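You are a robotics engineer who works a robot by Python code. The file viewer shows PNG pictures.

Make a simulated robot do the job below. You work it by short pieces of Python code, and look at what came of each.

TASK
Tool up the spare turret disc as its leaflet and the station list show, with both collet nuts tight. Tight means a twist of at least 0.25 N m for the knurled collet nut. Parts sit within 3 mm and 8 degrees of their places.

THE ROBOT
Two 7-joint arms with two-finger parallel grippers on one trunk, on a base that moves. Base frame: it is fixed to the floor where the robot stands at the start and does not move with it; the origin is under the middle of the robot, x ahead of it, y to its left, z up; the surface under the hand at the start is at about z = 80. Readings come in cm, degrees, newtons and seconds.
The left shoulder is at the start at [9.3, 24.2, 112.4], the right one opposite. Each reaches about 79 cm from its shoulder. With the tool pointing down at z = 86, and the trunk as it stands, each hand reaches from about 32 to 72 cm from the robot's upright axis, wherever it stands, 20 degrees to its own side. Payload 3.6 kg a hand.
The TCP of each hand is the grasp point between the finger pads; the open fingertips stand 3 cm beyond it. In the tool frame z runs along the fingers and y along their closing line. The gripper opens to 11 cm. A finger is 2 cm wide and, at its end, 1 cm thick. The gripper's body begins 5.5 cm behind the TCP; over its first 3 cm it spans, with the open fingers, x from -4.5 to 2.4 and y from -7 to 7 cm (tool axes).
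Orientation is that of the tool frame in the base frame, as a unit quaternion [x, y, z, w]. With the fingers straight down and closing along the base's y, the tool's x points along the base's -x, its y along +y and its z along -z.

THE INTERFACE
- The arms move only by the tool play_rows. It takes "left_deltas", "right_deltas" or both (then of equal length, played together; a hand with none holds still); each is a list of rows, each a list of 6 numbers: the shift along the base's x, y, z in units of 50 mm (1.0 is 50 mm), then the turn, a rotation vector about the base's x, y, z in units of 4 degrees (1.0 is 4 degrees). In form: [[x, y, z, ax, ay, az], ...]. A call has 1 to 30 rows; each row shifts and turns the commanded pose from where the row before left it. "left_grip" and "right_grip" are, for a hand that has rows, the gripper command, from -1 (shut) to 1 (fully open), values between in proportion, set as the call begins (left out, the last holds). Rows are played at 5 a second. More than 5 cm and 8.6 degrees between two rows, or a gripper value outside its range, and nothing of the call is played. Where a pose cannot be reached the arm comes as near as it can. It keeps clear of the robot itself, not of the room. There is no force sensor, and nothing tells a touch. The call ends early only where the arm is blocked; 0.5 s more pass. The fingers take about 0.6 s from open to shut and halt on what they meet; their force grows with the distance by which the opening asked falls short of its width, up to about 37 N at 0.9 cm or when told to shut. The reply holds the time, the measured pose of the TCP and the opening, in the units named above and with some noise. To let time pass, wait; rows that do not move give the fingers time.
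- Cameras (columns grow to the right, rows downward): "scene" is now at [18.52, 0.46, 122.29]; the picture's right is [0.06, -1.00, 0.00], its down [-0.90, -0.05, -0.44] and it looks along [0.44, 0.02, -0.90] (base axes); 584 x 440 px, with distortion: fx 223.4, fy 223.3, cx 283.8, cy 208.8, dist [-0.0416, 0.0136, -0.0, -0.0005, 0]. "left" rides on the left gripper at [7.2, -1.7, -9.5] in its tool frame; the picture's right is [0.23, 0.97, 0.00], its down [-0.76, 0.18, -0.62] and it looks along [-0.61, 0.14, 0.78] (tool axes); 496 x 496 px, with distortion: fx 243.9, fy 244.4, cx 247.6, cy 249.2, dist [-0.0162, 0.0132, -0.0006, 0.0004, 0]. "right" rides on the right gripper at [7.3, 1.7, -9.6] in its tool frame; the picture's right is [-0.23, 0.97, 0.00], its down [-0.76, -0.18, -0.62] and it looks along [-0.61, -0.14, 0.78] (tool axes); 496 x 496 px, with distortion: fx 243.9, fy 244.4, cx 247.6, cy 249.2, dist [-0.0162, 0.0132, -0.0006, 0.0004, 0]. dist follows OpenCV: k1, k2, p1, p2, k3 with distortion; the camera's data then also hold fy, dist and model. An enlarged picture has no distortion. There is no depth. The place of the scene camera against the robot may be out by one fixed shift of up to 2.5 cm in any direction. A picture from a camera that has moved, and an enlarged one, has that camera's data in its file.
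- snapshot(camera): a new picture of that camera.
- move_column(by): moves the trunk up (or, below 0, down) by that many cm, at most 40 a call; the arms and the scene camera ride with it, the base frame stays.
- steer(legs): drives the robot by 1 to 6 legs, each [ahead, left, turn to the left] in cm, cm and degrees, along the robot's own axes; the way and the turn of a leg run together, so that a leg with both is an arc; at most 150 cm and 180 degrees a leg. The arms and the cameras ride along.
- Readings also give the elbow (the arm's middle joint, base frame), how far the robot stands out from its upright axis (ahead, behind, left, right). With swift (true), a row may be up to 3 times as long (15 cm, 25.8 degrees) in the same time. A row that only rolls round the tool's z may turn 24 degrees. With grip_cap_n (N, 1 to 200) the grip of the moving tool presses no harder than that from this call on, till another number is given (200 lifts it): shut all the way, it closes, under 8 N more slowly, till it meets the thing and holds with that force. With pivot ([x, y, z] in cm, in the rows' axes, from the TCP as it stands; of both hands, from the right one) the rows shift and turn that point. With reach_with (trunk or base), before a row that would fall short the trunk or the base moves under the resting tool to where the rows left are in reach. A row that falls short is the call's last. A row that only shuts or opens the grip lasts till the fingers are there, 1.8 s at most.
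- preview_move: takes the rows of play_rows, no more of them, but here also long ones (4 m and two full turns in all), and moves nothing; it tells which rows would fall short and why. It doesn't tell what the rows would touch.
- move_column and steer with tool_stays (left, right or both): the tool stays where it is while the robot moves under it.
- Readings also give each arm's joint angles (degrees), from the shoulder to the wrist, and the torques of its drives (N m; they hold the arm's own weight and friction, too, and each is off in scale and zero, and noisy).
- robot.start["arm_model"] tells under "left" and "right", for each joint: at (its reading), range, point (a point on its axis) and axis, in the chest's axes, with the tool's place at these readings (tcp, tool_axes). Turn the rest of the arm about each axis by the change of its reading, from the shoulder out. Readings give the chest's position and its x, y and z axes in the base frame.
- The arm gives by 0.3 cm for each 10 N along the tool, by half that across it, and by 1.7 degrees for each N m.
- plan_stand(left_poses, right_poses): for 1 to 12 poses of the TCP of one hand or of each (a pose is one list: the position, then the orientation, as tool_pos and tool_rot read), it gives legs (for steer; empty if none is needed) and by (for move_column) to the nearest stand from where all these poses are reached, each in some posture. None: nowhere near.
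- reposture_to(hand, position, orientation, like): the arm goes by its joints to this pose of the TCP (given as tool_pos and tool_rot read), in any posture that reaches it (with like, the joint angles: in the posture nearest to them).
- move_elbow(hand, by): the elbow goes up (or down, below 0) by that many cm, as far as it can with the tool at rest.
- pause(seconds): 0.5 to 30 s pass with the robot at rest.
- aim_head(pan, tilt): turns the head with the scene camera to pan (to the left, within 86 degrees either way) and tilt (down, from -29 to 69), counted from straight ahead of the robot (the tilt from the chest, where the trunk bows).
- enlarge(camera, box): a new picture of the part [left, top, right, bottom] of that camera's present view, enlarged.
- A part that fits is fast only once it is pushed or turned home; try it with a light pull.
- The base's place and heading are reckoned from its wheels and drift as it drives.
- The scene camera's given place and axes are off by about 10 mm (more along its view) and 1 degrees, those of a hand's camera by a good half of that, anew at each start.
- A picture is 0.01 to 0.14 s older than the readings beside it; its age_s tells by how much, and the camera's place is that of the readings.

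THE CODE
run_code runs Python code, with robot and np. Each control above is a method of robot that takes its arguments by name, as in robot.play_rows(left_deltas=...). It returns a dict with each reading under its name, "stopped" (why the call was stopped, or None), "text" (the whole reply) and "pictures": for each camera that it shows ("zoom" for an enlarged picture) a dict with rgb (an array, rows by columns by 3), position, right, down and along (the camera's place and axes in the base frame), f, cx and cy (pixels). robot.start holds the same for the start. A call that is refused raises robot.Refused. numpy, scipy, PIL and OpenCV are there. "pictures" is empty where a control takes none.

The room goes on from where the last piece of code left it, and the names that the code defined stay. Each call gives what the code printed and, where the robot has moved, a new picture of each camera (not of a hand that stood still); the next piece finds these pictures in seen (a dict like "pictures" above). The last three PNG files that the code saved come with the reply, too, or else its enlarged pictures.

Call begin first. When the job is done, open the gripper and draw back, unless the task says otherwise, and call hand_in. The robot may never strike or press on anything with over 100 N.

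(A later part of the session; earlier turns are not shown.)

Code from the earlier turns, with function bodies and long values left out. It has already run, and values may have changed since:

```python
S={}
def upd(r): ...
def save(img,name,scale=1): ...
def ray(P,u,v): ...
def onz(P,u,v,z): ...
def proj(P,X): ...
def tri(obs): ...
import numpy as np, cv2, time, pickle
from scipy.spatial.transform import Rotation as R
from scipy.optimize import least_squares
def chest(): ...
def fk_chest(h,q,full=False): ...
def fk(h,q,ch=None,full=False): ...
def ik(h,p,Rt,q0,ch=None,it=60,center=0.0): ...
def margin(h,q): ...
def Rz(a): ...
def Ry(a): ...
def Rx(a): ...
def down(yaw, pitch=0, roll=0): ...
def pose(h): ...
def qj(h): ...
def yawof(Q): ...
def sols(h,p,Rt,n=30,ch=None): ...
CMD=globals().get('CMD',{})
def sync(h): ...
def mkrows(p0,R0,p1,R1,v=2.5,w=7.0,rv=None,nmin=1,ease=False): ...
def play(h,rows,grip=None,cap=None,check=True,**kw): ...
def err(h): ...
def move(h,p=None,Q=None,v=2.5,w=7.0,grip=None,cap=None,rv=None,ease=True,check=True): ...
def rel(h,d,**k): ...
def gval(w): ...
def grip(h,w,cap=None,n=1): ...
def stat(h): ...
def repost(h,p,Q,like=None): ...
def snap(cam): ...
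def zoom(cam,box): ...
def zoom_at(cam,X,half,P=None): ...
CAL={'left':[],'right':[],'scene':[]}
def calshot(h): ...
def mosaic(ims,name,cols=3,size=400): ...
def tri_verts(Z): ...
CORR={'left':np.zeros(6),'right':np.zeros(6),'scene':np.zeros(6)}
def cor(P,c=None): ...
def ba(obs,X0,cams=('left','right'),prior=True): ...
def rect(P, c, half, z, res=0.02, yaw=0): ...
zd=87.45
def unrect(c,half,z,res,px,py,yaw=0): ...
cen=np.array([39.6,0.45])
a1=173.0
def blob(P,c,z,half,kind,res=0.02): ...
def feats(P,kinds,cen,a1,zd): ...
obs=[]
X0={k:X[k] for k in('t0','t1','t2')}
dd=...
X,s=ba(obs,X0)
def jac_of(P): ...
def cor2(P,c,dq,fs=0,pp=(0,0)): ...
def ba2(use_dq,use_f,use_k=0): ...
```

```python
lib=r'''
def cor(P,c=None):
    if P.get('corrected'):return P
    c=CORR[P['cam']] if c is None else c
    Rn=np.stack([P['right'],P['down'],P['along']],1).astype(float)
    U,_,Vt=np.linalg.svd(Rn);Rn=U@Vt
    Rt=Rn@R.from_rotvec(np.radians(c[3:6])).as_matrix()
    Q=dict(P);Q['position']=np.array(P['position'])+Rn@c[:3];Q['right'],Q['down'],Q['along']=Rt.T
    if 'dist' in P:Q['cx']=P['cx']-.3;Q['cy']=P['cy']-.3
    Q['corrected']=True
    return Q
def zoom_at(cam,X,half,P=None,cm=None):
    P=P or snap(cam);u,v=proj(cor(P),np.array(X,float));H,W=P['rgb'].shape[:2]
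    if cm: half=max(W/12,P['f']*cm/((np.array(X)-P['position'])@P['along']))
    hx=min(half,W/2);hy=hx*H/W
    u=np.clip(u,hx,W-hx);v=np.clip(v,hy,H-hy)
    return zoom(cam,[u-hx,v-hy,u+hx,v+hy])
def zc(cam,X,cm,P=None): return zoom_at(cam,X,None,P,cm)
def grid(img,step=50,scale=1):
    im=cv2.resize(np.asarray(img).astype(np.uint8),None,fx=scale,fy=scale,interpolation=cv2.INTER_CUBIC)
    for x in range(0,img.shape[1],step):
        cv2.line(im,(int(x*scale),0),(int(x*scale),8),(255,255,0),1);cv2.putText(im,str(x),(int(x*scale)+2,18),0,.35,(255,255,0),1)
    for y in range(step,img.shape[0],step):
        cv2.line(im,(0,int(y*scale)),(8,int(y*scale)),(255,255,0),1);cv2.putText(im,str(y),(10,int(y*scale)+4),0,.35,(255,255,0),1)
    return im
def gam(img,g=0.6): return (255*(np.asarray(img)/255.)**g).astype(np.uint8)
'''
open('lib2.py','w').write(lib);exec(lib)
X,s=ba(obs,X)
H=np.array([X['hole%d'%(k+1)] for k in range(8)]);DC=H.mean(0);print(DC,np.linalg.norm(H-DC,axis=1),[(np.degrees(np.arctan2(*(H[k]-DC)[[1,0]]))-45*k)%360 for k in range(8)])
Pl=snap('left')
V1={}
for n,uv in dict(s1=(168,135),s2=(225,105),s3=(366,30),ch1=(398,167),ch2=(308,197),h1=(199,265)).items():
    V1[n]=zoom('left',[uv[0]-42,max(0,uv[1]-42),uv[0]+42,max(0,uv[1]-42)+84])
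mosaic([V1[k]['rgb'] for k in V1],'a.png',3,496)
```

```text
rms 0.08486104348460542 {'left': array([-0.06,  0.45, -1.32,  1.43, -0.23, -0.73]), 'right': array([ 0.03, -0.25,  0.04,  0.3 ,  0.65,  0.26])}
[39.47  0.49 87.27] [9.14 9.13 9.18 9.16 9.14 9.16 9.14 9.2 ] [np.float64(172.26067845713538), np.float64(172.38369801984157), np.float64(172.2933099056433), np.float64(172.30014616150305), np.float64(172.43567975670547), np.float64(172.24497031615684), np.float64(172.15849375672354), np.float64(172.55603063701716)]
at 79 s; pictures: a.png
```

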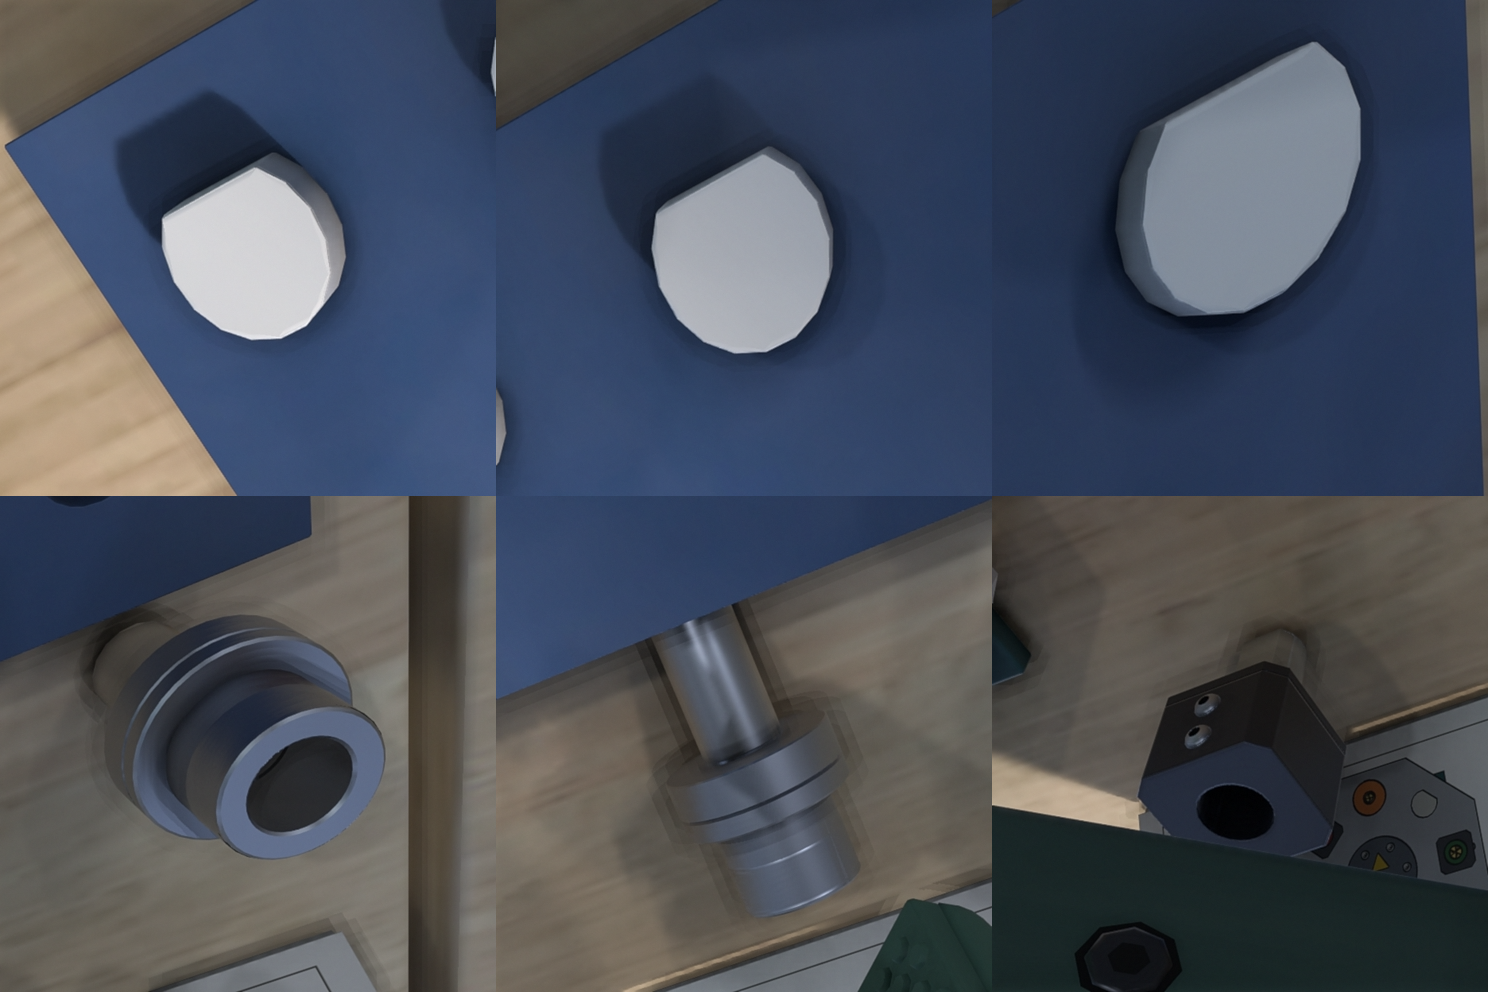

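```python
VL=[(Pl,V1)]
guess={'s1':onz(cor(Pl),168,135,86),'s2':onz(cor(Pl),225,105,86),'s3':onz(cor(Pl),366,30,86),'ch1':onz(cor(Pl),398,167,85),'ch2':onz(cor(Pl),308,197,82),'h1':onz(cor(Pl),199,265,85),'h2':np.array([29,37,85]),'h3':np.array([31,50,85])}
print(guess)
def survey(h,names,cm=4.5):
    upd(robot.pause(seconds=0.5));P=snap(h);V={}
    for n in names:
        u,v=proj(cor(P),guess[n])
        if 0<u<496 and 0<v<320:V[n]=zc(h,guess[n],cm,P)
    return P,V
move('left',[40,38,102],down(25));stat('left');VL.append(survey('left',guess))
move('left',[38,38,102],down(-130),w=8);stat('left');VL.append(survey('left',guess))
for i,(P,V) in enumerate(VL[1:]):
    print(list(V));mosaic([gam(V[k]['rgb'],.75) for k in V],'ab'[i]+'.png',4,372)
save(VL[1][0]['rgb'],'c.png')
```

```text
{'s1': array([35.89, 25.32, 86.  ]), 's2': array([36.82, 32.35, 86.  ]), 's3': array([38.62, 46.23, 86.  ]), 'ch1': array([53.31, 46.55, 85.  ]), 'ch2': array([52.94, 35.5 , 82.  ]), 'h1': array([53.32, 15.69, 85.  ]), 'h2': array([29, 37, 85]), 'h3': array([31, 50, 85])}
left p [ 40.04  38.31 102.24] yaw 25.2 z [-0.  0. -1.] w 11.0 err [0.04 0.31 0.24] [0.11 0.02 0.18] q [ 136.   80. -109.  120.  145. -123.  108.]
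left p [ 37.92  38.35 102.46] yaw -130.1 z [-0.   -0.01 -1.  ] w 11.0 err [-0.08  0.35  0.46] [-0.3   0.11 -0.1 ] q [ 119.   84.  -90.  124.  148. -129.  -42.]
['s1', 's2', 's3', 'ch1', 'ch2', 'h2', 'h3']
['s1', 's2', 's3', 'ch2', 'h1', 'h2', 'h3']
at 88 s; pictures: scene, left, a.png, b.png, c.png
```

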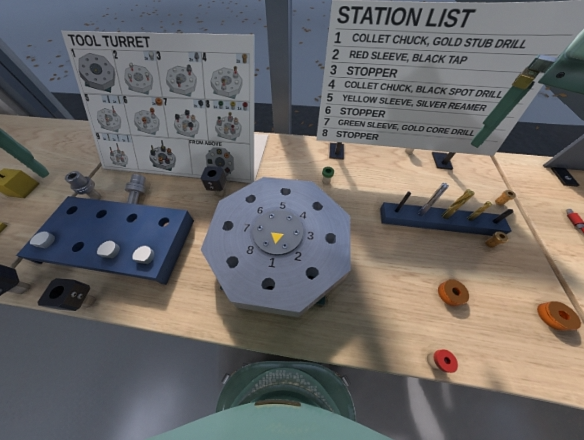

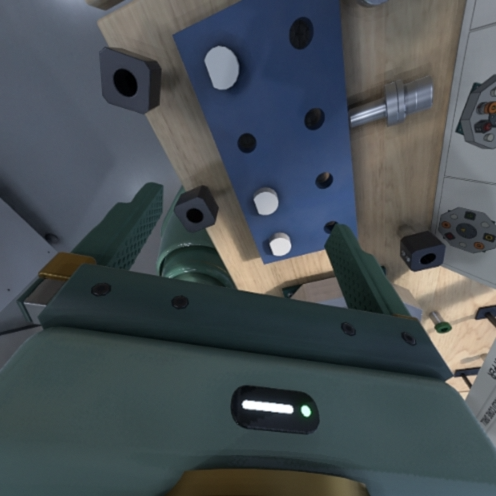

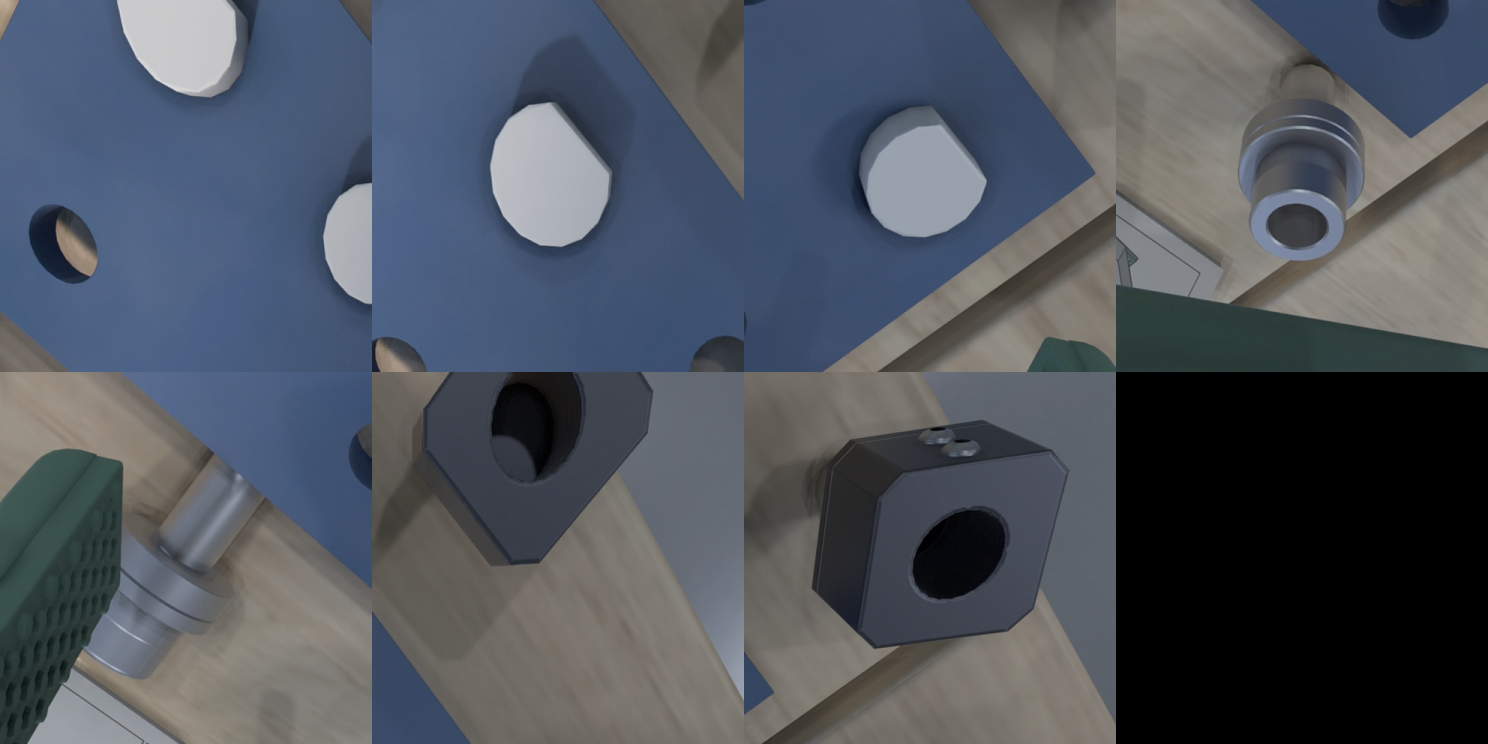

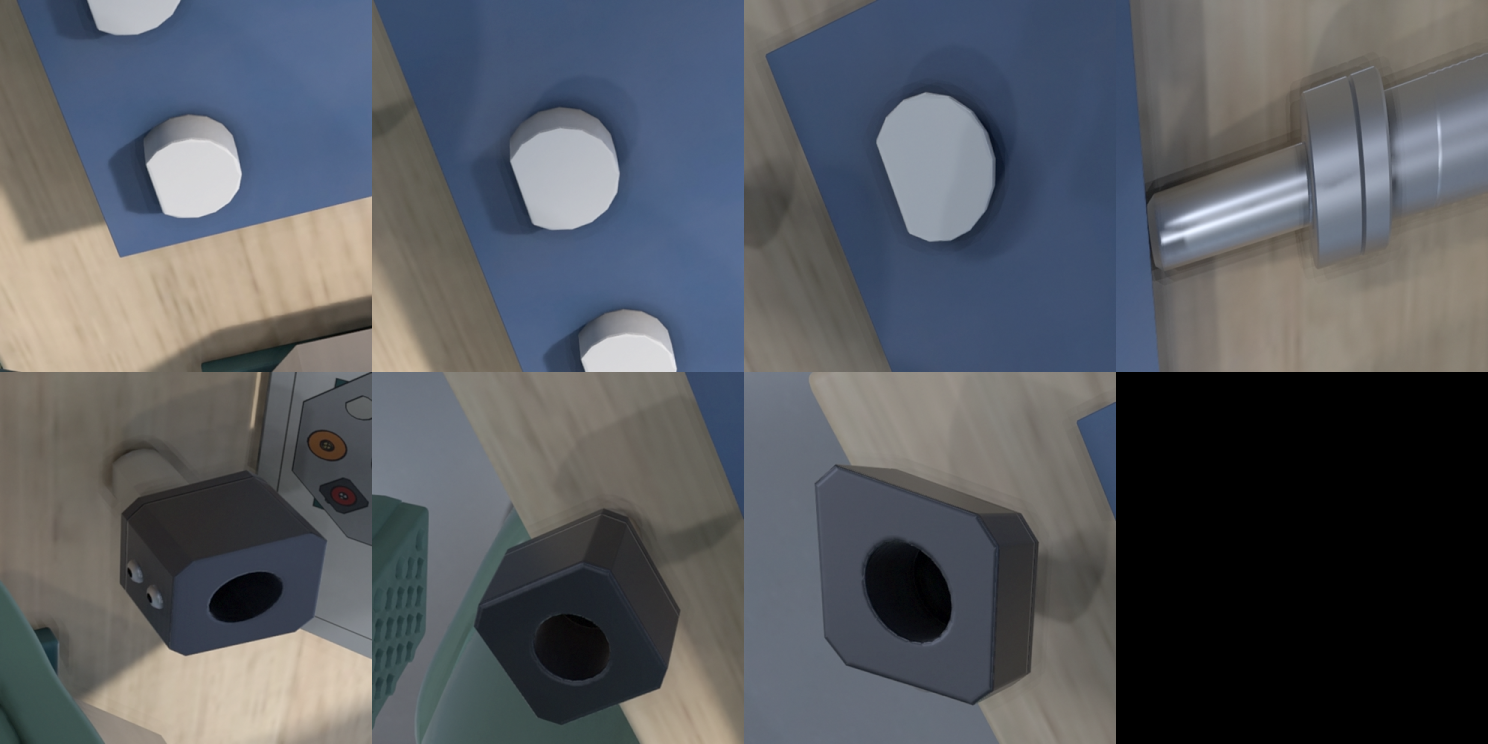

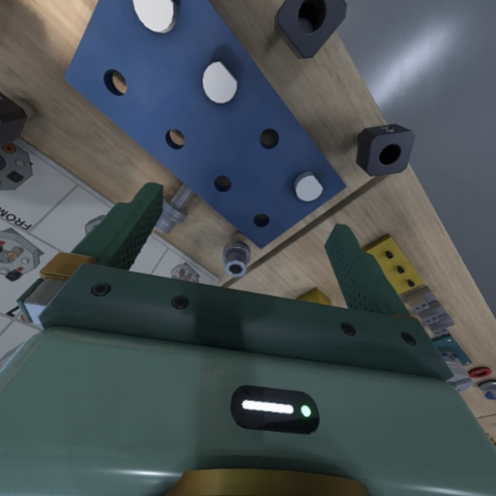

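```python
def T(*o): return tri([(cor(P),u,v) for P,u,v in o])
A,B,C=[v for p,v in VL];k=4/3
print('s2 -y',T((A['s2'],161,213),(B['s2'],237,139),(C['s2'],213,300)))
print('s2 +y',T((A['s2'],271,152),(B['s2'],317,233),(C['s2'],185,215)))
print('rack',T((A['s1'],5,146),(C['s1'],160,343)),T((B['s3'],468,231),(C['s3'],29,73)))
print('h3 top',T((B['h3'],(960-744)*k,(553-372)*k),(C['h3'],(907-744)*k,(590-372)*k)))
print('h2 top',T((B['h2'],(537-372)*k,(415-372)*k),(C['h2'],(571-372)*k,(648-372)*k)))
print('h1 top',T((A['h1'],1235-992,811-496),(C['h1'],246*k,(597-372)*k)))
print('ch1 top',T((A['ch1'],300,783-496),(B['ch1'],(1297-1116)*k,226*k)))
# table height by photo consistency
def zscan(Ps,c,half,zs,res=0.06):
    out=[]
    for z in zs:
        ims=[rect(P,c,half,z,res).astype(np.float32).mean(2) for P in Ps]
        ims=[cv2.GaussianBlur(i,(0,0),1.5)-cv2.GaussianBlur(i,(0,0),8) for i in ims]
        out.append(np.corrcoef(ims[0].ravel(),ims[1].ravel())[0,1])
    return zs[int(np.argmax(out))],max(out)
zs_=np.arange(78,83,.05)
print(zscan([VL[0][0],VL[2][0]],(52,41),2,zs_),zscan([VL[0][0],VL[2][0]],(52,27),3,zs_),zscan([VL[1][0],VL[2][0]],(32,44),2,zs_))
mosaic([rect(P,(43,36),22,80,0.08) for P,V in VL],'a.png',3,550)
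```

```text
s2 -y (array([35.55, 31.17, 85.21]), [0.04, 0.08, 0.08])
s2 +y (array([35.82, 33.3 , 85.2 ]), [0.09, 0.08, 0.02])
rack (array([32.  , 21.56, 83.52]), [0.02, 0.02]) (array([35.85, 50.71, 83.54]), [0.04, 0.04])
h3 top (array([30.6 , 49.51, 86.61]), [0.03, 0.03])
h2 top (array([28.46, 35.12, 86.54]), [0.0, 0.0])
h1 top (array([54.  , 15.29, 86.83]), [0.02, 0.02])
ch1 top (array([53.97, 46.86, 86.15]), [0.03, 0.03])
(np.float64(79.94999999999989), np.float64(0.5881405226327219)) (np.float64(79.6999999999999), np.float64(0.6243042998558012)) (np.float64(79.49999999999991), np.float64(0.8583991049804958))
at 88 s; pictures: a.png
```

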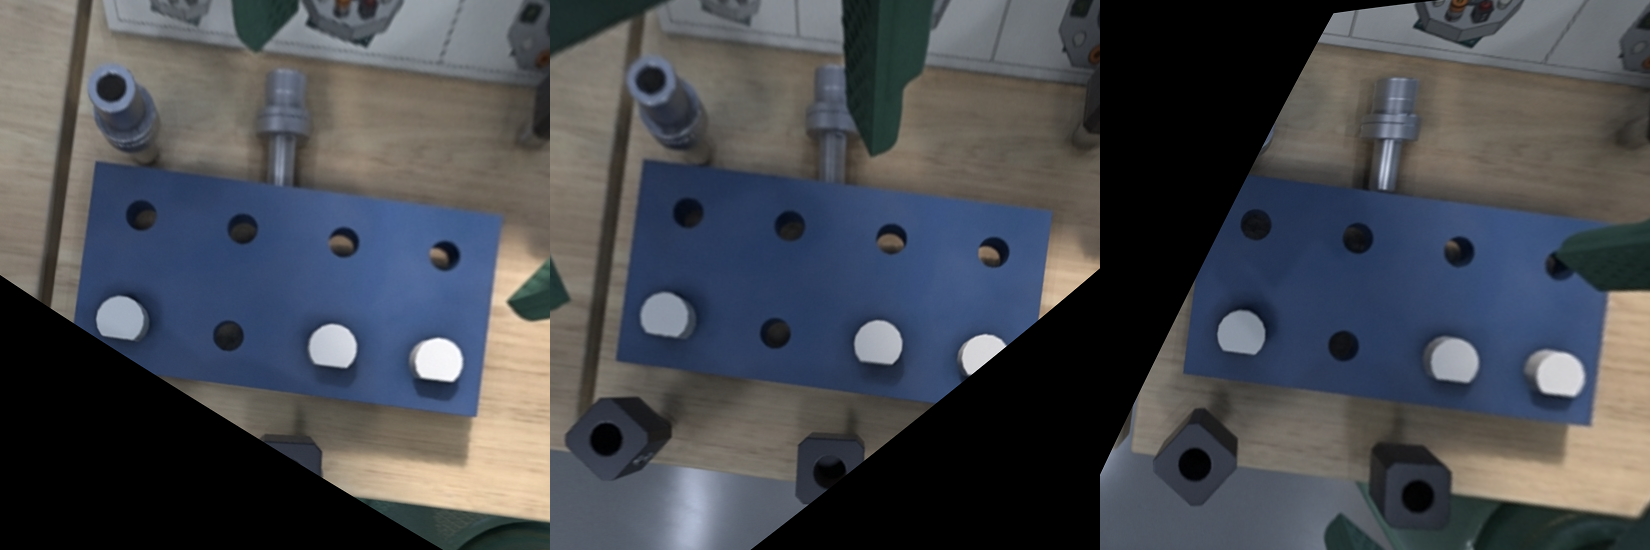

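```python
def rectg(P,c,half,z,res=0.01,yaw=0,g=0.8,step=1.0):
    im=gam(rect(P,c,half,z,res,yaw),g).copy();n=len(im)
    if yaw==0:
        for x in np.arange(np.ceil((c[0]-half)/step)*step,c[0]+half,step):
            py=int(round((c[0]-x)/res+(n-1)/2));cv2.line(im,(0,py),(12,py),(255,255,0),1);cv2.putText(im,'%g'%x,(14,py+4),0,.4,(255,255,0),1)
            for y in np.arange(np.ceil((c[1]-half)/step)*step,c[1]+half,step):
                px=int(round((c[1]-y)/res+(n-1)/2));cv2.circle(im,(px,py),1,(255,0,0),-1)
        for y in np.arange(np.ceil((c[1]-half)/step)*step,c[1]+half,step):
            px=int(round((c[1]-y)/res+(n-1)/2));cv2.line(im,(px,0),(px,12),(255,255,0),1);cv2.putText(im,'%g'%y,(px-8,24),0,.4,(255,255,0),1)
    return im
def hcat(ims,name,cols=None):
    cols=cols or len(ims);h=max(i.shape[0] for i in ims);w=max(i.shape[1] for i in ims);rows=(len(ims)+cols-1)//cols
    M=np.zeros((rows*h,cols*w,3),np.uint8)
    for i,im in enumerate(ims):M[(i//cols)*h:(i//cols)*h+im.shape[0],(i%cols)*w:(i%cols)*w+im.shape[1]]=im
    save(M,name)
Zh=CAL['left'][9][1]
hcat([rectg(B['s2'],(36.8,32.1),2.5,85.2),rectg(C['h3'],(30.6,49.5),2.5,86.6),rectg(Zh,X['hole6'],2.5,87.27),rectg(A['ch1'],(54,46.9),2.5,86.15),rectg(C['h2'],(28.5,35.1),2.5,86.6),rectg(Zh,X['hole5'],2.5,87.27)],'a.png',3)
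hcat([rectg(C['ch2'],(52.5,35.5),4.5,81.0,0.012),rectg(A['ch2'],(52.5,35.5),4.5,81.0,0.012)],'b.png')
```

```text
at 88 s; pictures: a.png, b.png
```

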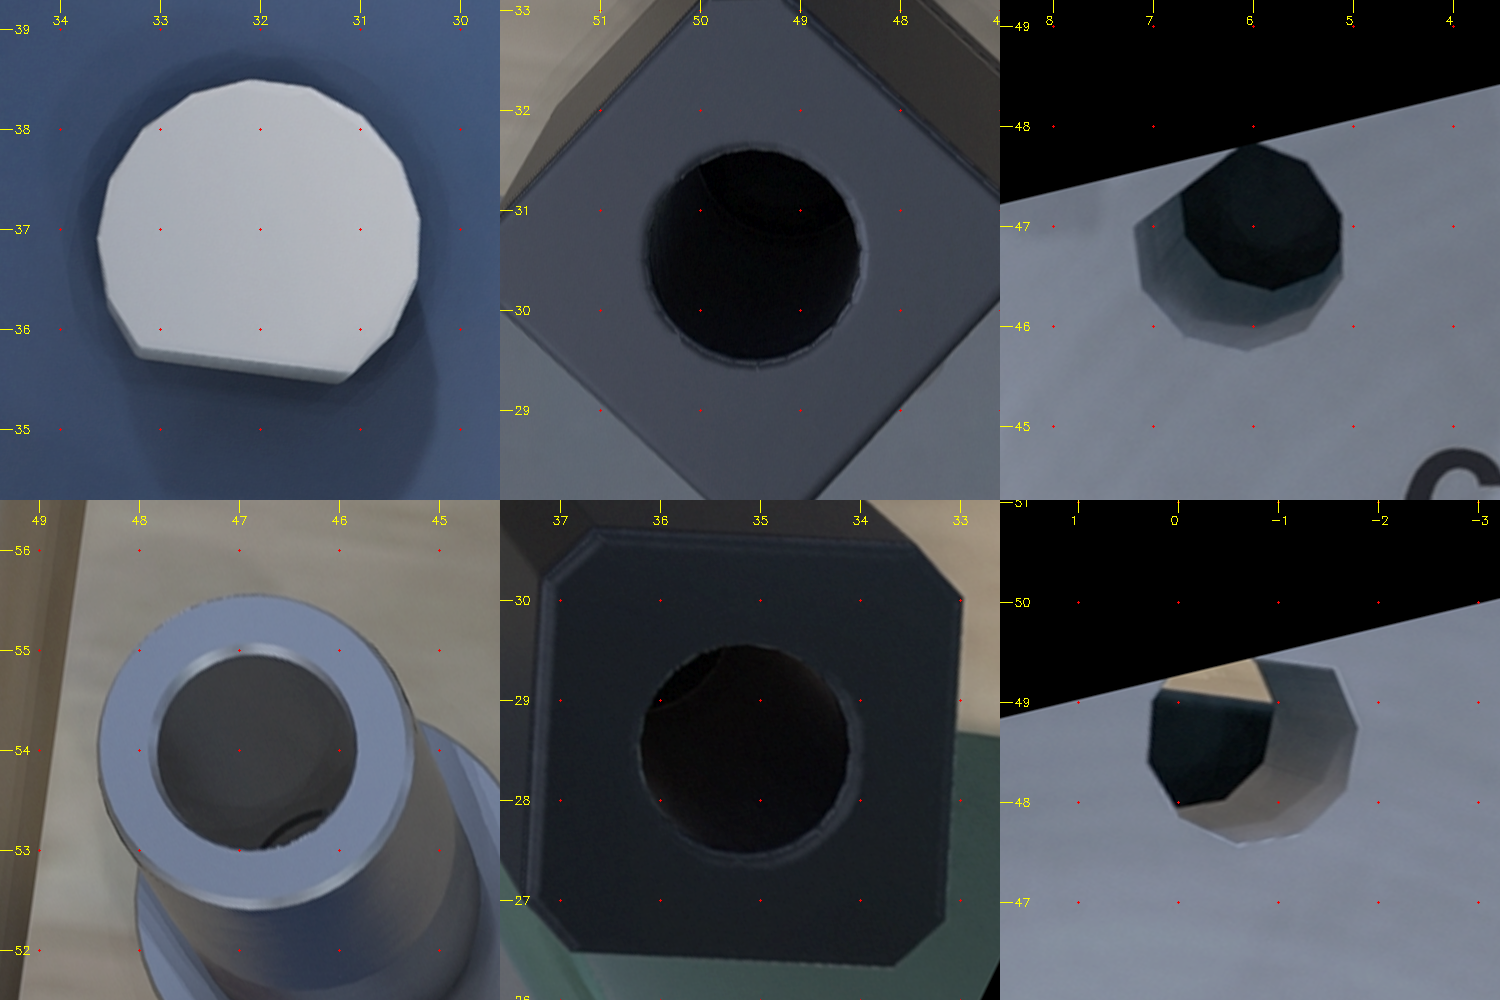

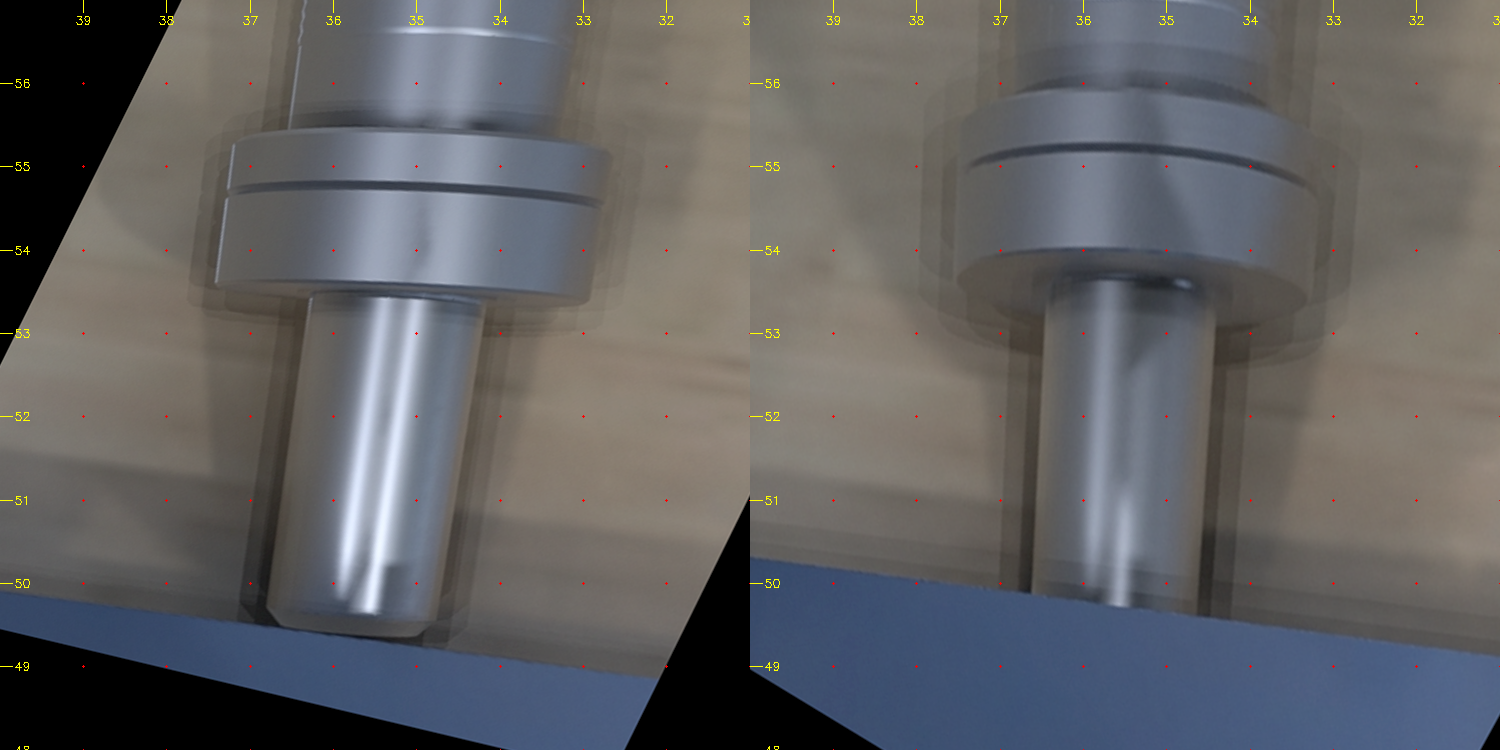

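```python
lib=r'''
def goto(h,p=None,Q=None,tol=0.04,n=2,**k):
    p=CMD[h][0] if p is None else np.array(p,float);Q=CMD[h][1] if Q is None else Q
    move(h,p,Q,**k)
    for i in range(n):
        pm,Qm=pose(h);e=p-pm;er=np.degrees(R.from_matrix(Q@Qm.T).as_rotvec())
        if np.linalg.norm(e)<tol and np.linalg.norm(er)<0.25:break
        if np.linalg.norm(e)>1:print('large error',e);break
        play(h,[list(map(float,np.r_[e/5,er/4]))],check=False);CMD[h]=(p,Q)
def dfit(P,z,c,half=2.3,thr=None):
    # stopper top: returns centre, radius, flat direction, flat distance
    res=0.01;im=rect(P,c,half,z,res).astype(float);return im
'''
open('lib3.py','w').write(lib);exec(lib)
guess['s1']=np.array([35.95,25.1,85.2]);guess['s2']=np.array([36.87,32.02,85.2]);guess['s3']=np.array([38.7,45.9,85.2])
goto('left',[35.75,25.1,94],down(-97.5),grip=gval(5.0));stat('left')
P=snap('left');Z=zc('left',guess['s1'],4,P);Zf=zoom('left',[150,120,350,320])
hcat([rectg(Z,guess['s1'],2.5,85.2),gam(Zf['rgb'],.7)],'a.png')
Zs=zoom('scene',[80,150,220,290]);save(Zs['rgb'],'b.png')
```

```text
left p [35.78 25.12 94.  ] yaw -97.7 z [ 0.01 -0.   -1.  ] w 5.03 err [0.03 0.02 0.  ] [-0.02 -0.32 -0.2 ] q [ 108.   67.  -96.  139.  125. -106.    8.]
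at 91 s; pictures: scene, left, a.png, b.png
```

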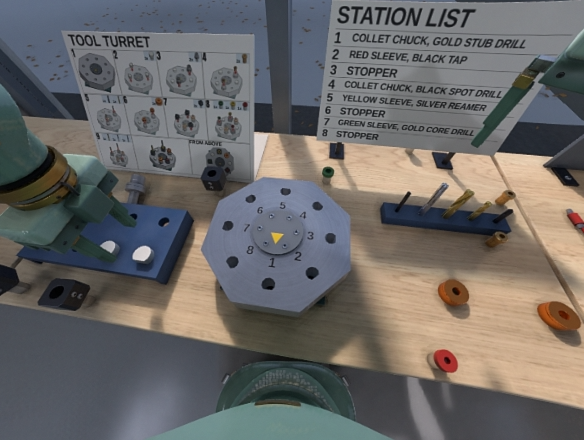

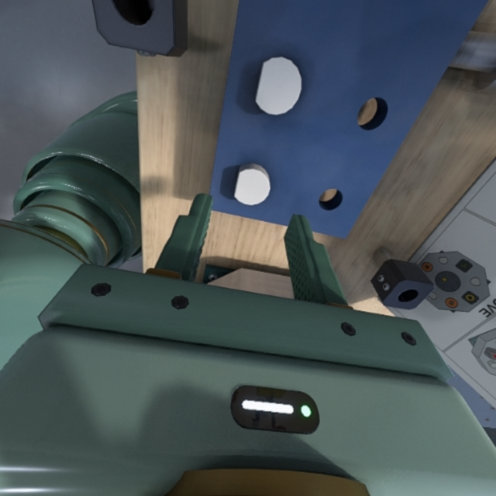

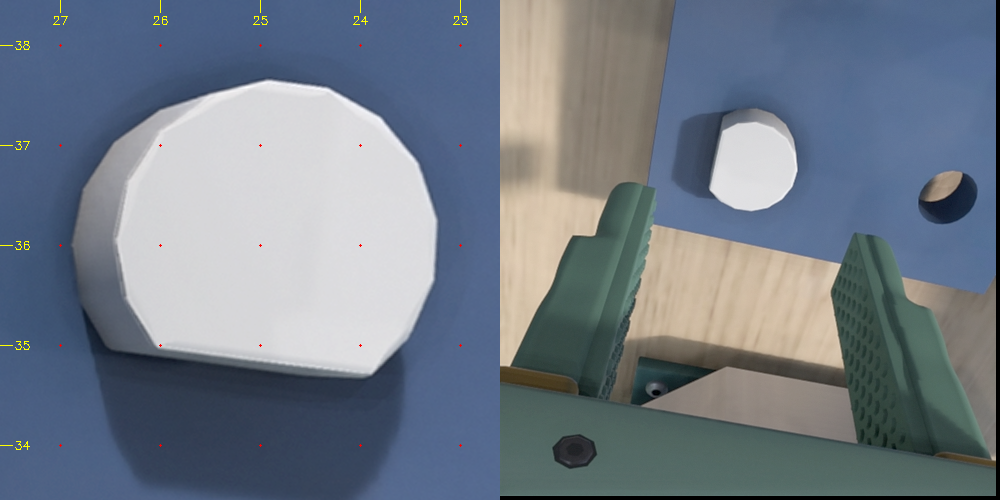

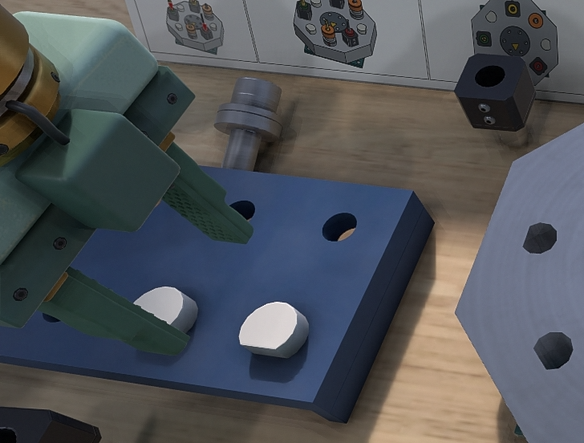

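```python
NOM={}
def intool(P):
    # camera expressed in the tool frame (fixed mount)
    h=P['cam'];Q=cor(P)
    if h not in NOM:
        Ts=[];Rs=[]
        for P_,Z_ in CAL[h]:
            p=np.array(P_['S'][h+'_tool_pos']);Rt=R.from_quat(P_['S'][h+'_tool_rot']).as_matrix()
            Ts.append(Rt.T@(P_['position']-p));Rs.append(Rt.T@np.stack([P_['right'],P_['down'],P_['along']],1))
        NOM[h]=(np.median(Ts,0),R.from_matrix(Rs).mean().as_matrix())
    t,Rn=NOM[h];N=dict(P);N.pop('corrected',None);N['position']=t;N['right'],N['down'],N['along']=Rn.T
    return cor(N)
def toolpose(P):
    # tool pose belonging to a (corrected) picture
    Q=cor(P);N=intool(P) if not P.get('corrected') else P['tool']
    Rw=np.stack([Q['right'],Q['down'],Q['along']],1);Rn=np.stack([N['right'],N['down'],N['along']],1)
    Rt=Rw@Rn.T;return Q['position']-Rt@N['position'],Rt
def onplane(P,u,v,ax,val):
    o,d=ray(P,u,v);return o+d*(val-o[ax])/d[ax]
N=intool(Zf);print(N['position'],NOM)
print(onplane(N,355,233,1,2.515),onplane(N,332,290,1,2.515),onplane(N,155,187,2,3.0))
grip('left',0.0,n=3);print(S['left_width']);Zf0=zoom('left',[200,160,300,260])
grip('left',11.0,n=3);Zf11=zoom('left',[305,205,405,305]);Zf11b=zoom('left',[100,165,200,265])
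grip('left',5.0,n=3)
hcat([grid(gam(z['rgb'],.6)) for z in (Zf0,Zf11,Zf11b)],'a.png')
```

```text
[  7.67  -1.76 -10.85] {'left': (array([ 7.23, -1.59, -9.54]), array([[ 0.23, -0.76, -0.61],
       [ 0.97,  0.18,  0.14],
       [ 0.  , -0.62,  0.78]]))}
[1.22 2.52 2.35] [-0.55  2.52  2.36] [ 0.93 -2.51  3.  ]
0.0
at 95 s; pictures: scene, a.png
```

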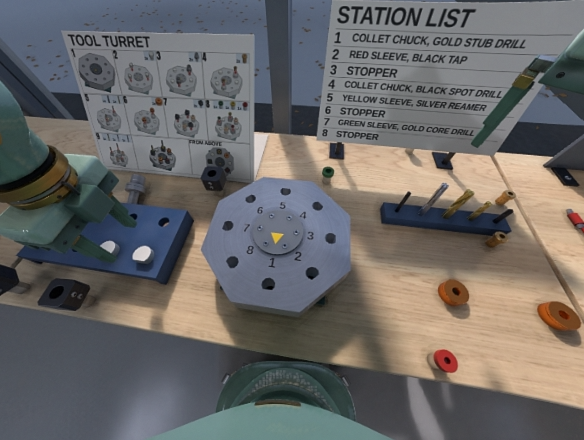

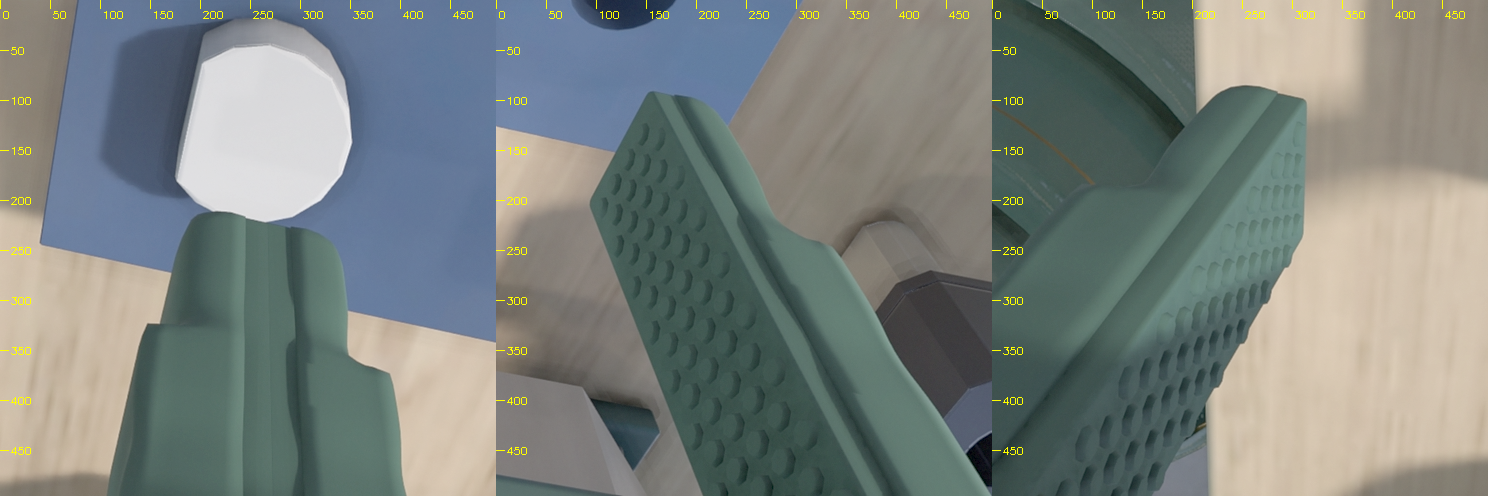

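```python
def shifted(P,dy):
    N=dict(intool(P));N['position']=N['position']-np.array([0,dy,0]);return N
print('near corner',tri([(shifted(Zf11,5.5),651-496,92),(shifted(Zf11b,-5.5),1305-992,99),(shifted(Zf0,0),268,221)]))
print('far corner',tri([(shifted(Zf11,5.5),590-496,203),(shifted(Zf11b,-5.5),1303-992,233)]))
print(tri([(shifted(Zf,2.515),355,233),(shifted(Zf,-2.515),155,187)]))
```

```text
near corner (array([1.03, 0.08, 2.76]), [0.0, 0.02, 0.02])
far corner (array([-0.87,  0.09,  2.81]), [0.0, 0.0])
(array([1.18, 0.03, 2.46]), [0.01, 0.01])
at 95 s; pictures: none, as the robot has not moved
```

```python
t_,Rn_=NOM['left'];CORR['left'][:3]+=Rn_.T@np.array([-0.08,-0.08,0])
lib=r'''
from scipy.ndimage import map_coordinates,gaussian_filter1d
def poly(V,ds=0.06,trim=0.12):
    V=np.array(V,float);pts=[];ns=[]
    for a,b in zip(V,np.roll(V,-1,0)):
        L=np.linalg.norm(b-a);d=(b-a)/L;n=np.array([d[1],-d[0]]);k=max(2,int(L/ds));m=min(trim*L,0.15)
        for t in np.linspace(m,L-m,k):pts.append(a+d*t);ns.append(n)
    return np.array(pts),np.array(ns)
def circ(r,n=90,a0=0,a1=360):
    a=np.radians(np.linspace(a0,a1,n,endpoint=False));e=np.stack([np.cos(a),np.sin(a)],1);return e*r,e
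def dshape(r,half,nseg):
    a=np.radians(np.linspace(half,360-half,nseg+1));return poly(np.stack([np.cos(a),np.sin(a)],1)*r)
def rot2(a):
    a=np.radians(a);return np.array([[np.cos(a),-np.sin(a)],[np.sin(a),np.cos(a)]])
def fitshape(P,shape,c,z,yaw=0,free='xy',search=(0.3,0.15,0.07,0.05),pol=0,s0=1.0,mask=None,show=None,chan=None,nofinger=False):
    Q=cor(P);img=np.asarray(P['rgb']).astype(np.float32);H,W=img.shape[:2]
    img=np.sqrt(img)*16
    if chan is not None: img=(img@np.array(chan,np.float32))[...,None]
    pts,ns=shape;x=np.array([c[0],c[1],yaw,s0],float);fi=[i for i,k in enumerate('xyas') if k in free]
    for sr in search:
        Rm=rot2(x[2]);p=x[:2]+x[3]*pts@Rm.T;n=ns@Rm.T
        ts=np.arange(-sr-.04,sr+.0401,0.005);G=p[:,None]+ts[None,:,None]*n[:,None]
        uv=proj(Q,np.c_[G.reshape(-1,2),np.full(G.shape[0]*G.shape[1],z)]).reshape(len(p),len(ts),2)
        ok=((uv[...,0]>1)&(uv[...,0]<W-2)&(uv[...,1]>1)&(uv[...,1]<H-2)).all(1)
        pr=np.stack([map_coordinates(img[...,k],[uv[...,1],uv[...,0]],order=1) for k in range(img.shape[2])],-1)
        if nofinger:
            rgb=np.stack([map_coordinates(P['rgb'][...,k].astype(float),[uv[...,1],uv[...,0]],order=1) for k in range(3)],-1)
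            ok&=(((rgb[...,1]>1.15*rgb[...,0])&(rgb[...,1]>1.02*rgb[...,2])&(rgb[...,1]>25)).mean(1)<0.15)
        g=gaussian_filter1d(pr,3,axis=1,order=1)
        g=np.linalg.norm(g,axis=2) if pol==0 else pol*g.mean(2)
        g=g[:,8:-8];tt=ts[8:-8];g2=g*(1-0.3*(tt/sr)**2);j=g2.argmax(1);gm=g[np.arange(len(p)),j];off=tt[j]
        ok&=(j>0)&(j<len(tt)-1)&(gm>0.25)
        if mask is not None:ok&=mask(p,n)
        if ok.sum()<8:return None
        E=p+off[:,None]*n;w=np.sqrt(np.clip(gm/np.median(gm[ok]),0,1))[ok]
        def res(y):
            xx=x.copy();xx[fi]=y;Rm=rot2(xx[2]);return w*(((xx[:2]+xx[3]*pts@Rm.T-E)*(ns@Rm.T)).sum(1))[ok]
        s=least_squares(res,x[fi],loss='cauchy',f_scale=max(0.015,sr/6),x_scale=np.array([1,1,50,1])[fi]);x[fi]=s.x
    inl=np.abs(s.fun/w)<0.025
    o=dict(c=np.r_[x[:2],z],yaw=x[2],s=x[3],inl=inl.sum()/len(pts),E=E[ok][inl])
    o['c3']=Q['position']+(o['c']-Q['position'])/x[3]
    if show:
        rs=2*show/400;im=rectg(P,np.round(o['c'],2),show,z,rs);nn=len(im);c0=np.round(o['c'],2)
        for e,good in zip(E[ok],inl):cv2.circle(im,(int(round((c0[1]-e[1])/rs+(nn-1)/2)),int(round((c0[0]-e[0])/rs+(nn-1)/2))),1,(0,255,0) if good else (255,0,255),-1)
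        o['im']=im
    return o
def fs(o): return None if o is None else 'c %s yaw %.1f s %.3f inl %.2f c3 %s'%(o['c'],o['yaw'],o['s'],o['inl'],o['c3'])
'''
open('lib4.py','w').write(lib);exec(lib)
STOP=dshape(1.61,41.4,13)
ims=[]
for Z_,g in ((Z,[36.05,24.85]),(B['s2'],[36.87,32.02]),(C['s2'],[36.87,32.02]),(C['s3'],[38.7,45.9])):
    o=fitshape(Z_,STOP,g,85.2,172.5,'xyas',show=2.2);print(fs(o));ims.append(o['im'])
HOLE=dshape(1.06,44,8)
for Z_,k in ((Zh,5),(Zh,6),(CAL['left'][10][1],6),(CAL['left'][10][1],4)):
    o=fitshape(Z_,HOLE,X['hole%d'%k][:2],87.27,172.3+45*(k-1),'xyas',show=1.5);print(fs(o));ims.append(o['im'])
hcat(ims,'a.png',4)
```

```text
c [35.94 24.75 85.2 ] yaw 172.9 s 1.003 inl 0.98 c3 [35.94 24.78 85.26]
c [37.   31.96 85.2 ] yaw 173.0 s 1.006 inl 1.00 c3 [36.98 31.97 85.37]
c [36.73 32.11 85.2 ] yaw 172.7 s 0.999 inl 0.95 c3 [36.72 32.09 85.16]
c [38.65 46.45 85.2 ] yaw 172.6 s 1.036 inl 0.57 c3 [38.75 46.43 86.17]
c [48.57 -0.66 87.27] yaw 353.6 s 1.007 inl 0.78 c3 [48.57 -0.62 87.46]
c [46.74  6.22 87.27] yaw 396.4 s 1.011 inl 0.90 c3 [46.77  6.2  87.56]
c [46.62  5.98 87.27] yaw 396.9 s 1.004 inl 0.65 c3 [46.59  6.03 87.36]
c [44.87 -6.89 87.27] yaw 307.8 s 0.996 inl 1.00 c3 [44.89 -6.99 87.17]
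at 95 s; pictures: a.png
```

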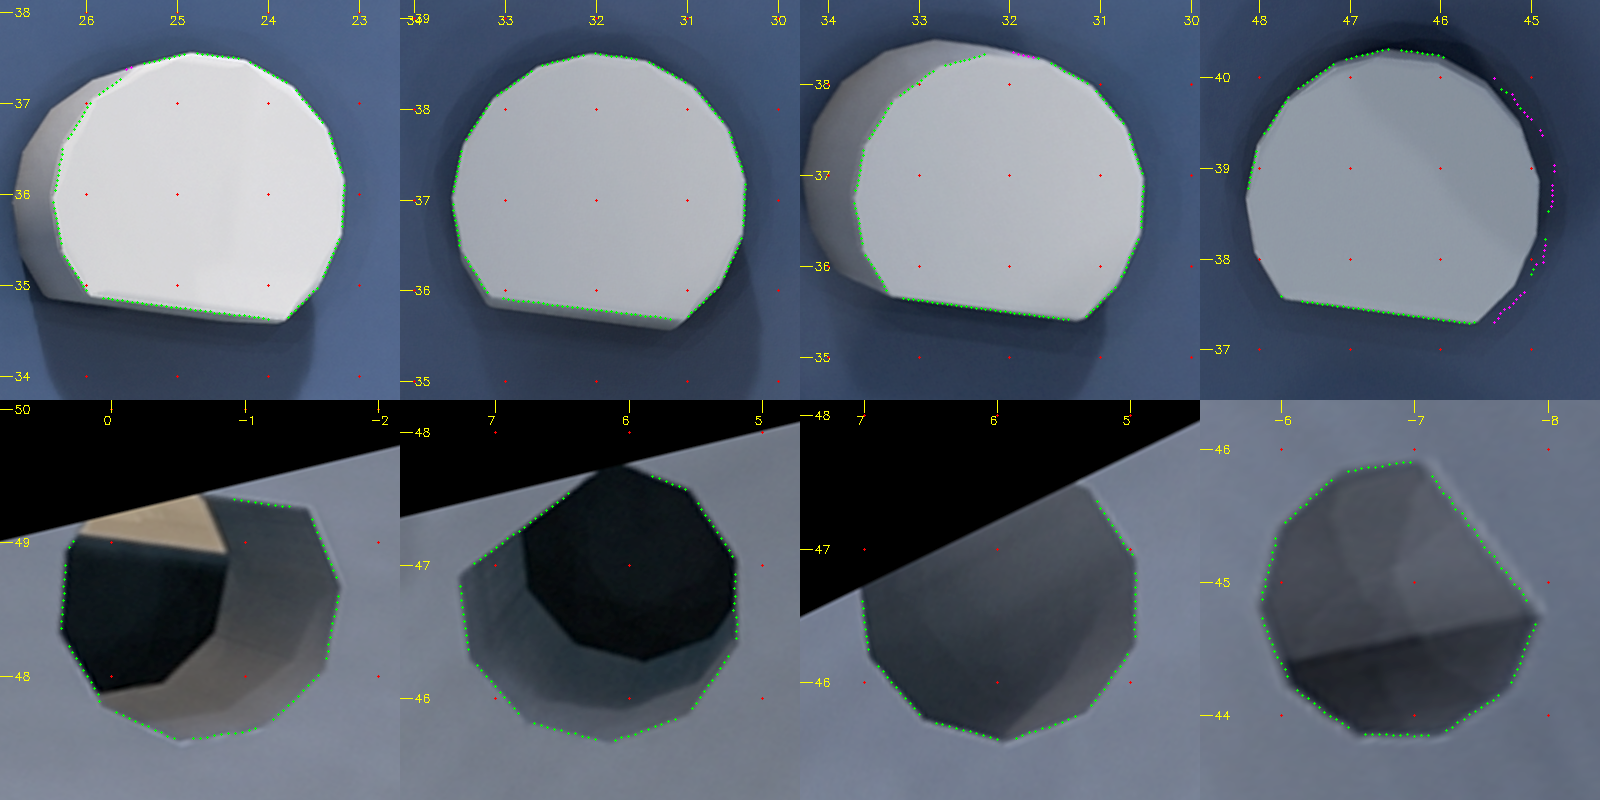

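```python
def uvec(a): return np.array([np.cos(np.radians(a)),np.sin(np.radians(a)),0])
def look_stop(h,c,z,yaw,show=2.2,search=(0.35,0.15,0.07,0.05)):
    Z=zc(h,[c[0],c[1],z],3.2);o=fitshape(Z,STOP,c,z,yaw,'xyas',show=show,nofinger=True,search=search)
    tp,tR=toolpose(Z);o['tool']=tR.T@(o['c3']-tp);o['tyaw']=(o['yaw']-yawof(tR)+180)%360-180;o['Z']=Z
    print(fs(o),'in tool',o['tool'],'rel yaw %.1f'%o['tyaw']);return o
c=np.array([35.94,24.75,0]);t=c-0.185*uvec(172.8)
goto('left',[t[0],t[1],89.5],down(172.8-270),v=1.5);stat('left')
o=look_stop('left',c,85.22,172.8);ims=[o['im']]
c=o['c'];t=c-0.185*uvec(o['yaw'])
goto('left',[t[0],t[1],86.9],down(o['yaw']-270),v=1.0);stat('left')
o=look_stop('left',c,85.22,172.8);ims.append(o['im']);ims.append(cv2.resize(o['Z']['rgb'],(400,400)))
hcat(ims,'a.png')
Zs=zoom('scene',[95,205,195,280]);save(Zs['rgb'],'b.png')
```

```text
left p [36.11 24.76 89.57] yaw -97.2 z [ 0. -0. -1.] w 5.02 err [-0.01  0.03  0.07] [-0.1  -0.24 -0.02] q [ 100.   65.  -99.  137.  113. -100.    7.]
c [35.83 24.63 85.22] yaw 173.4 s 1.005 inl 0.91 c3 [35.83 24.67 85.3 ] in tool [-0.17 -0.25  4.27] rel yaw -89.5
left p [35.97 24.55 87.14] yaw -96.6 z [-0.  0. -1.] w 4.98 err [-0.05 -0.05  0.24] [ 0.09  0.08 -0.02] q [  96.   64. -100.  136.  107.  -98.    6.]
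c [35.84 24.63 85.22] yaw 172.8 s 1.011 inl 0.98 c3 [35.83 24.71 85.36] in tool [ 0.03 -0.16  1.89] rel yaw -90.6
at 100 s; pictures: scene, left, a.png, b.png
```

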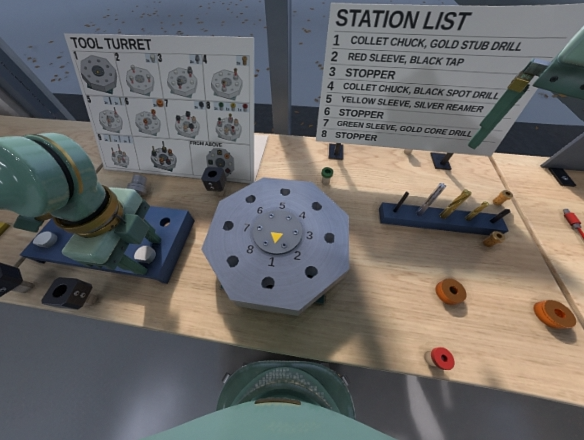

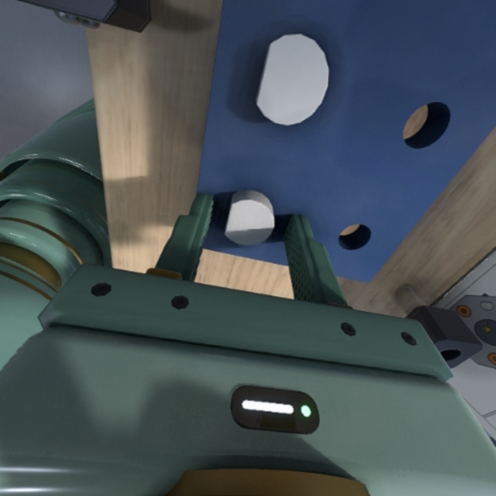

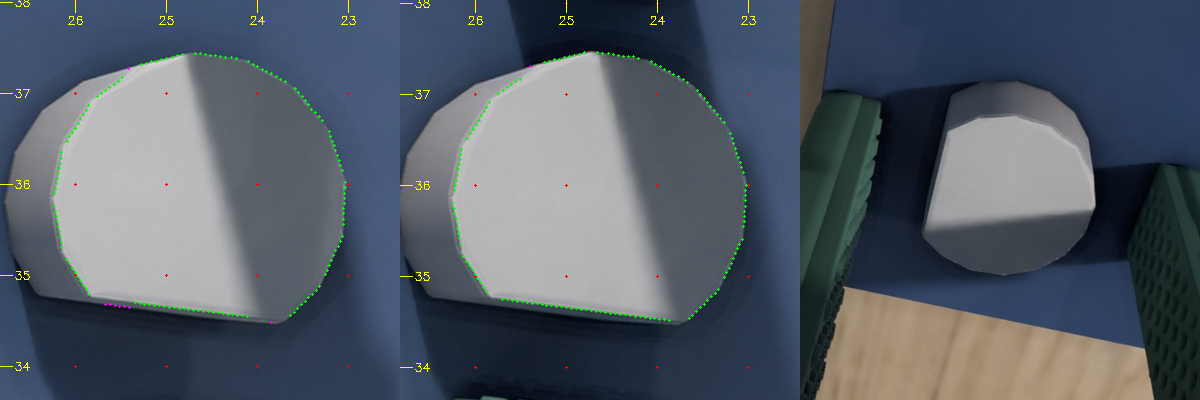

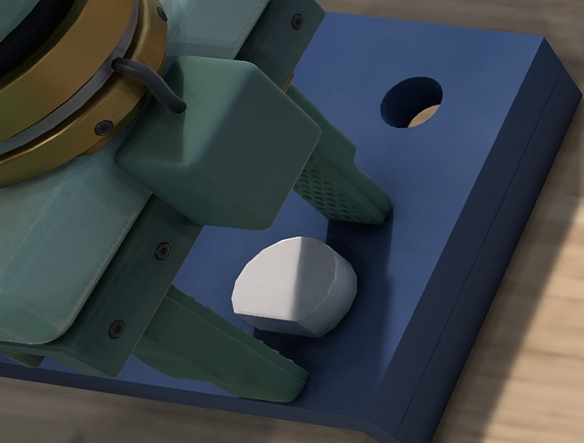

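```python
def line(h):
    p,Q=pose(h);print(p,S[h+'_joint torques'],S['chest position'])
line('left')
for i in range(8):
    play('left',[[0,0,0.15/5,0,0,0]],check=False);line('left')
```

```text
[35.97 24.55 87.14] [3.66, 2.25, 0.4, 0.04, -0.52, -0.44, -0.16] [6.9, -0.14, 113.55]
[35.98 24.55 87.14] [5.89, 2.62, 2.07, -0.26, -0.45, -0.67, -0.08] [6.95, -0.11, 113.51]
[35.98 24.55 87.14] [7.22, 2.79, 3.39, 0.21, -0.46, -0.76, -0.06] [7.1, -0.13, 113.48]
[35.98 24.55 87.14] [7.74, 1.52, 4.66, 0.29, -0.41, -0.36, -0.07] [7.02, -0.08, 113.5]
[36.17 24.67 87.19] [8.3, 2.65, 5.51, 0.83, -0.35, -0.26, 0.06] [7.04, -0.08, 113.5]
[36.2  24.74 87.29] [8.94, 1.63, 5.93, 0.99, -0.08, -0.15, 0.02] [7.05, -0.05, 113.5]
[36.21 24.76 87.37] [9.96, 1.59, 6.42, 1.58, 0.09, 0.03, 0.04] [7.05, -0.05, 113.51]
[36.11 24.77 87.58] [9.94, 0.83, 6.6, 1.12, 0.14, 0.04, -0.02] [7.05, -0.05, 113.51]
[36.12 24.84 87.63] [10.01, 1.46, 6.49, 1.57, 0.04, 0.07, -0.03] [7.05, -0.06, 113.51]
at 104 s; pictures: scene, left
```

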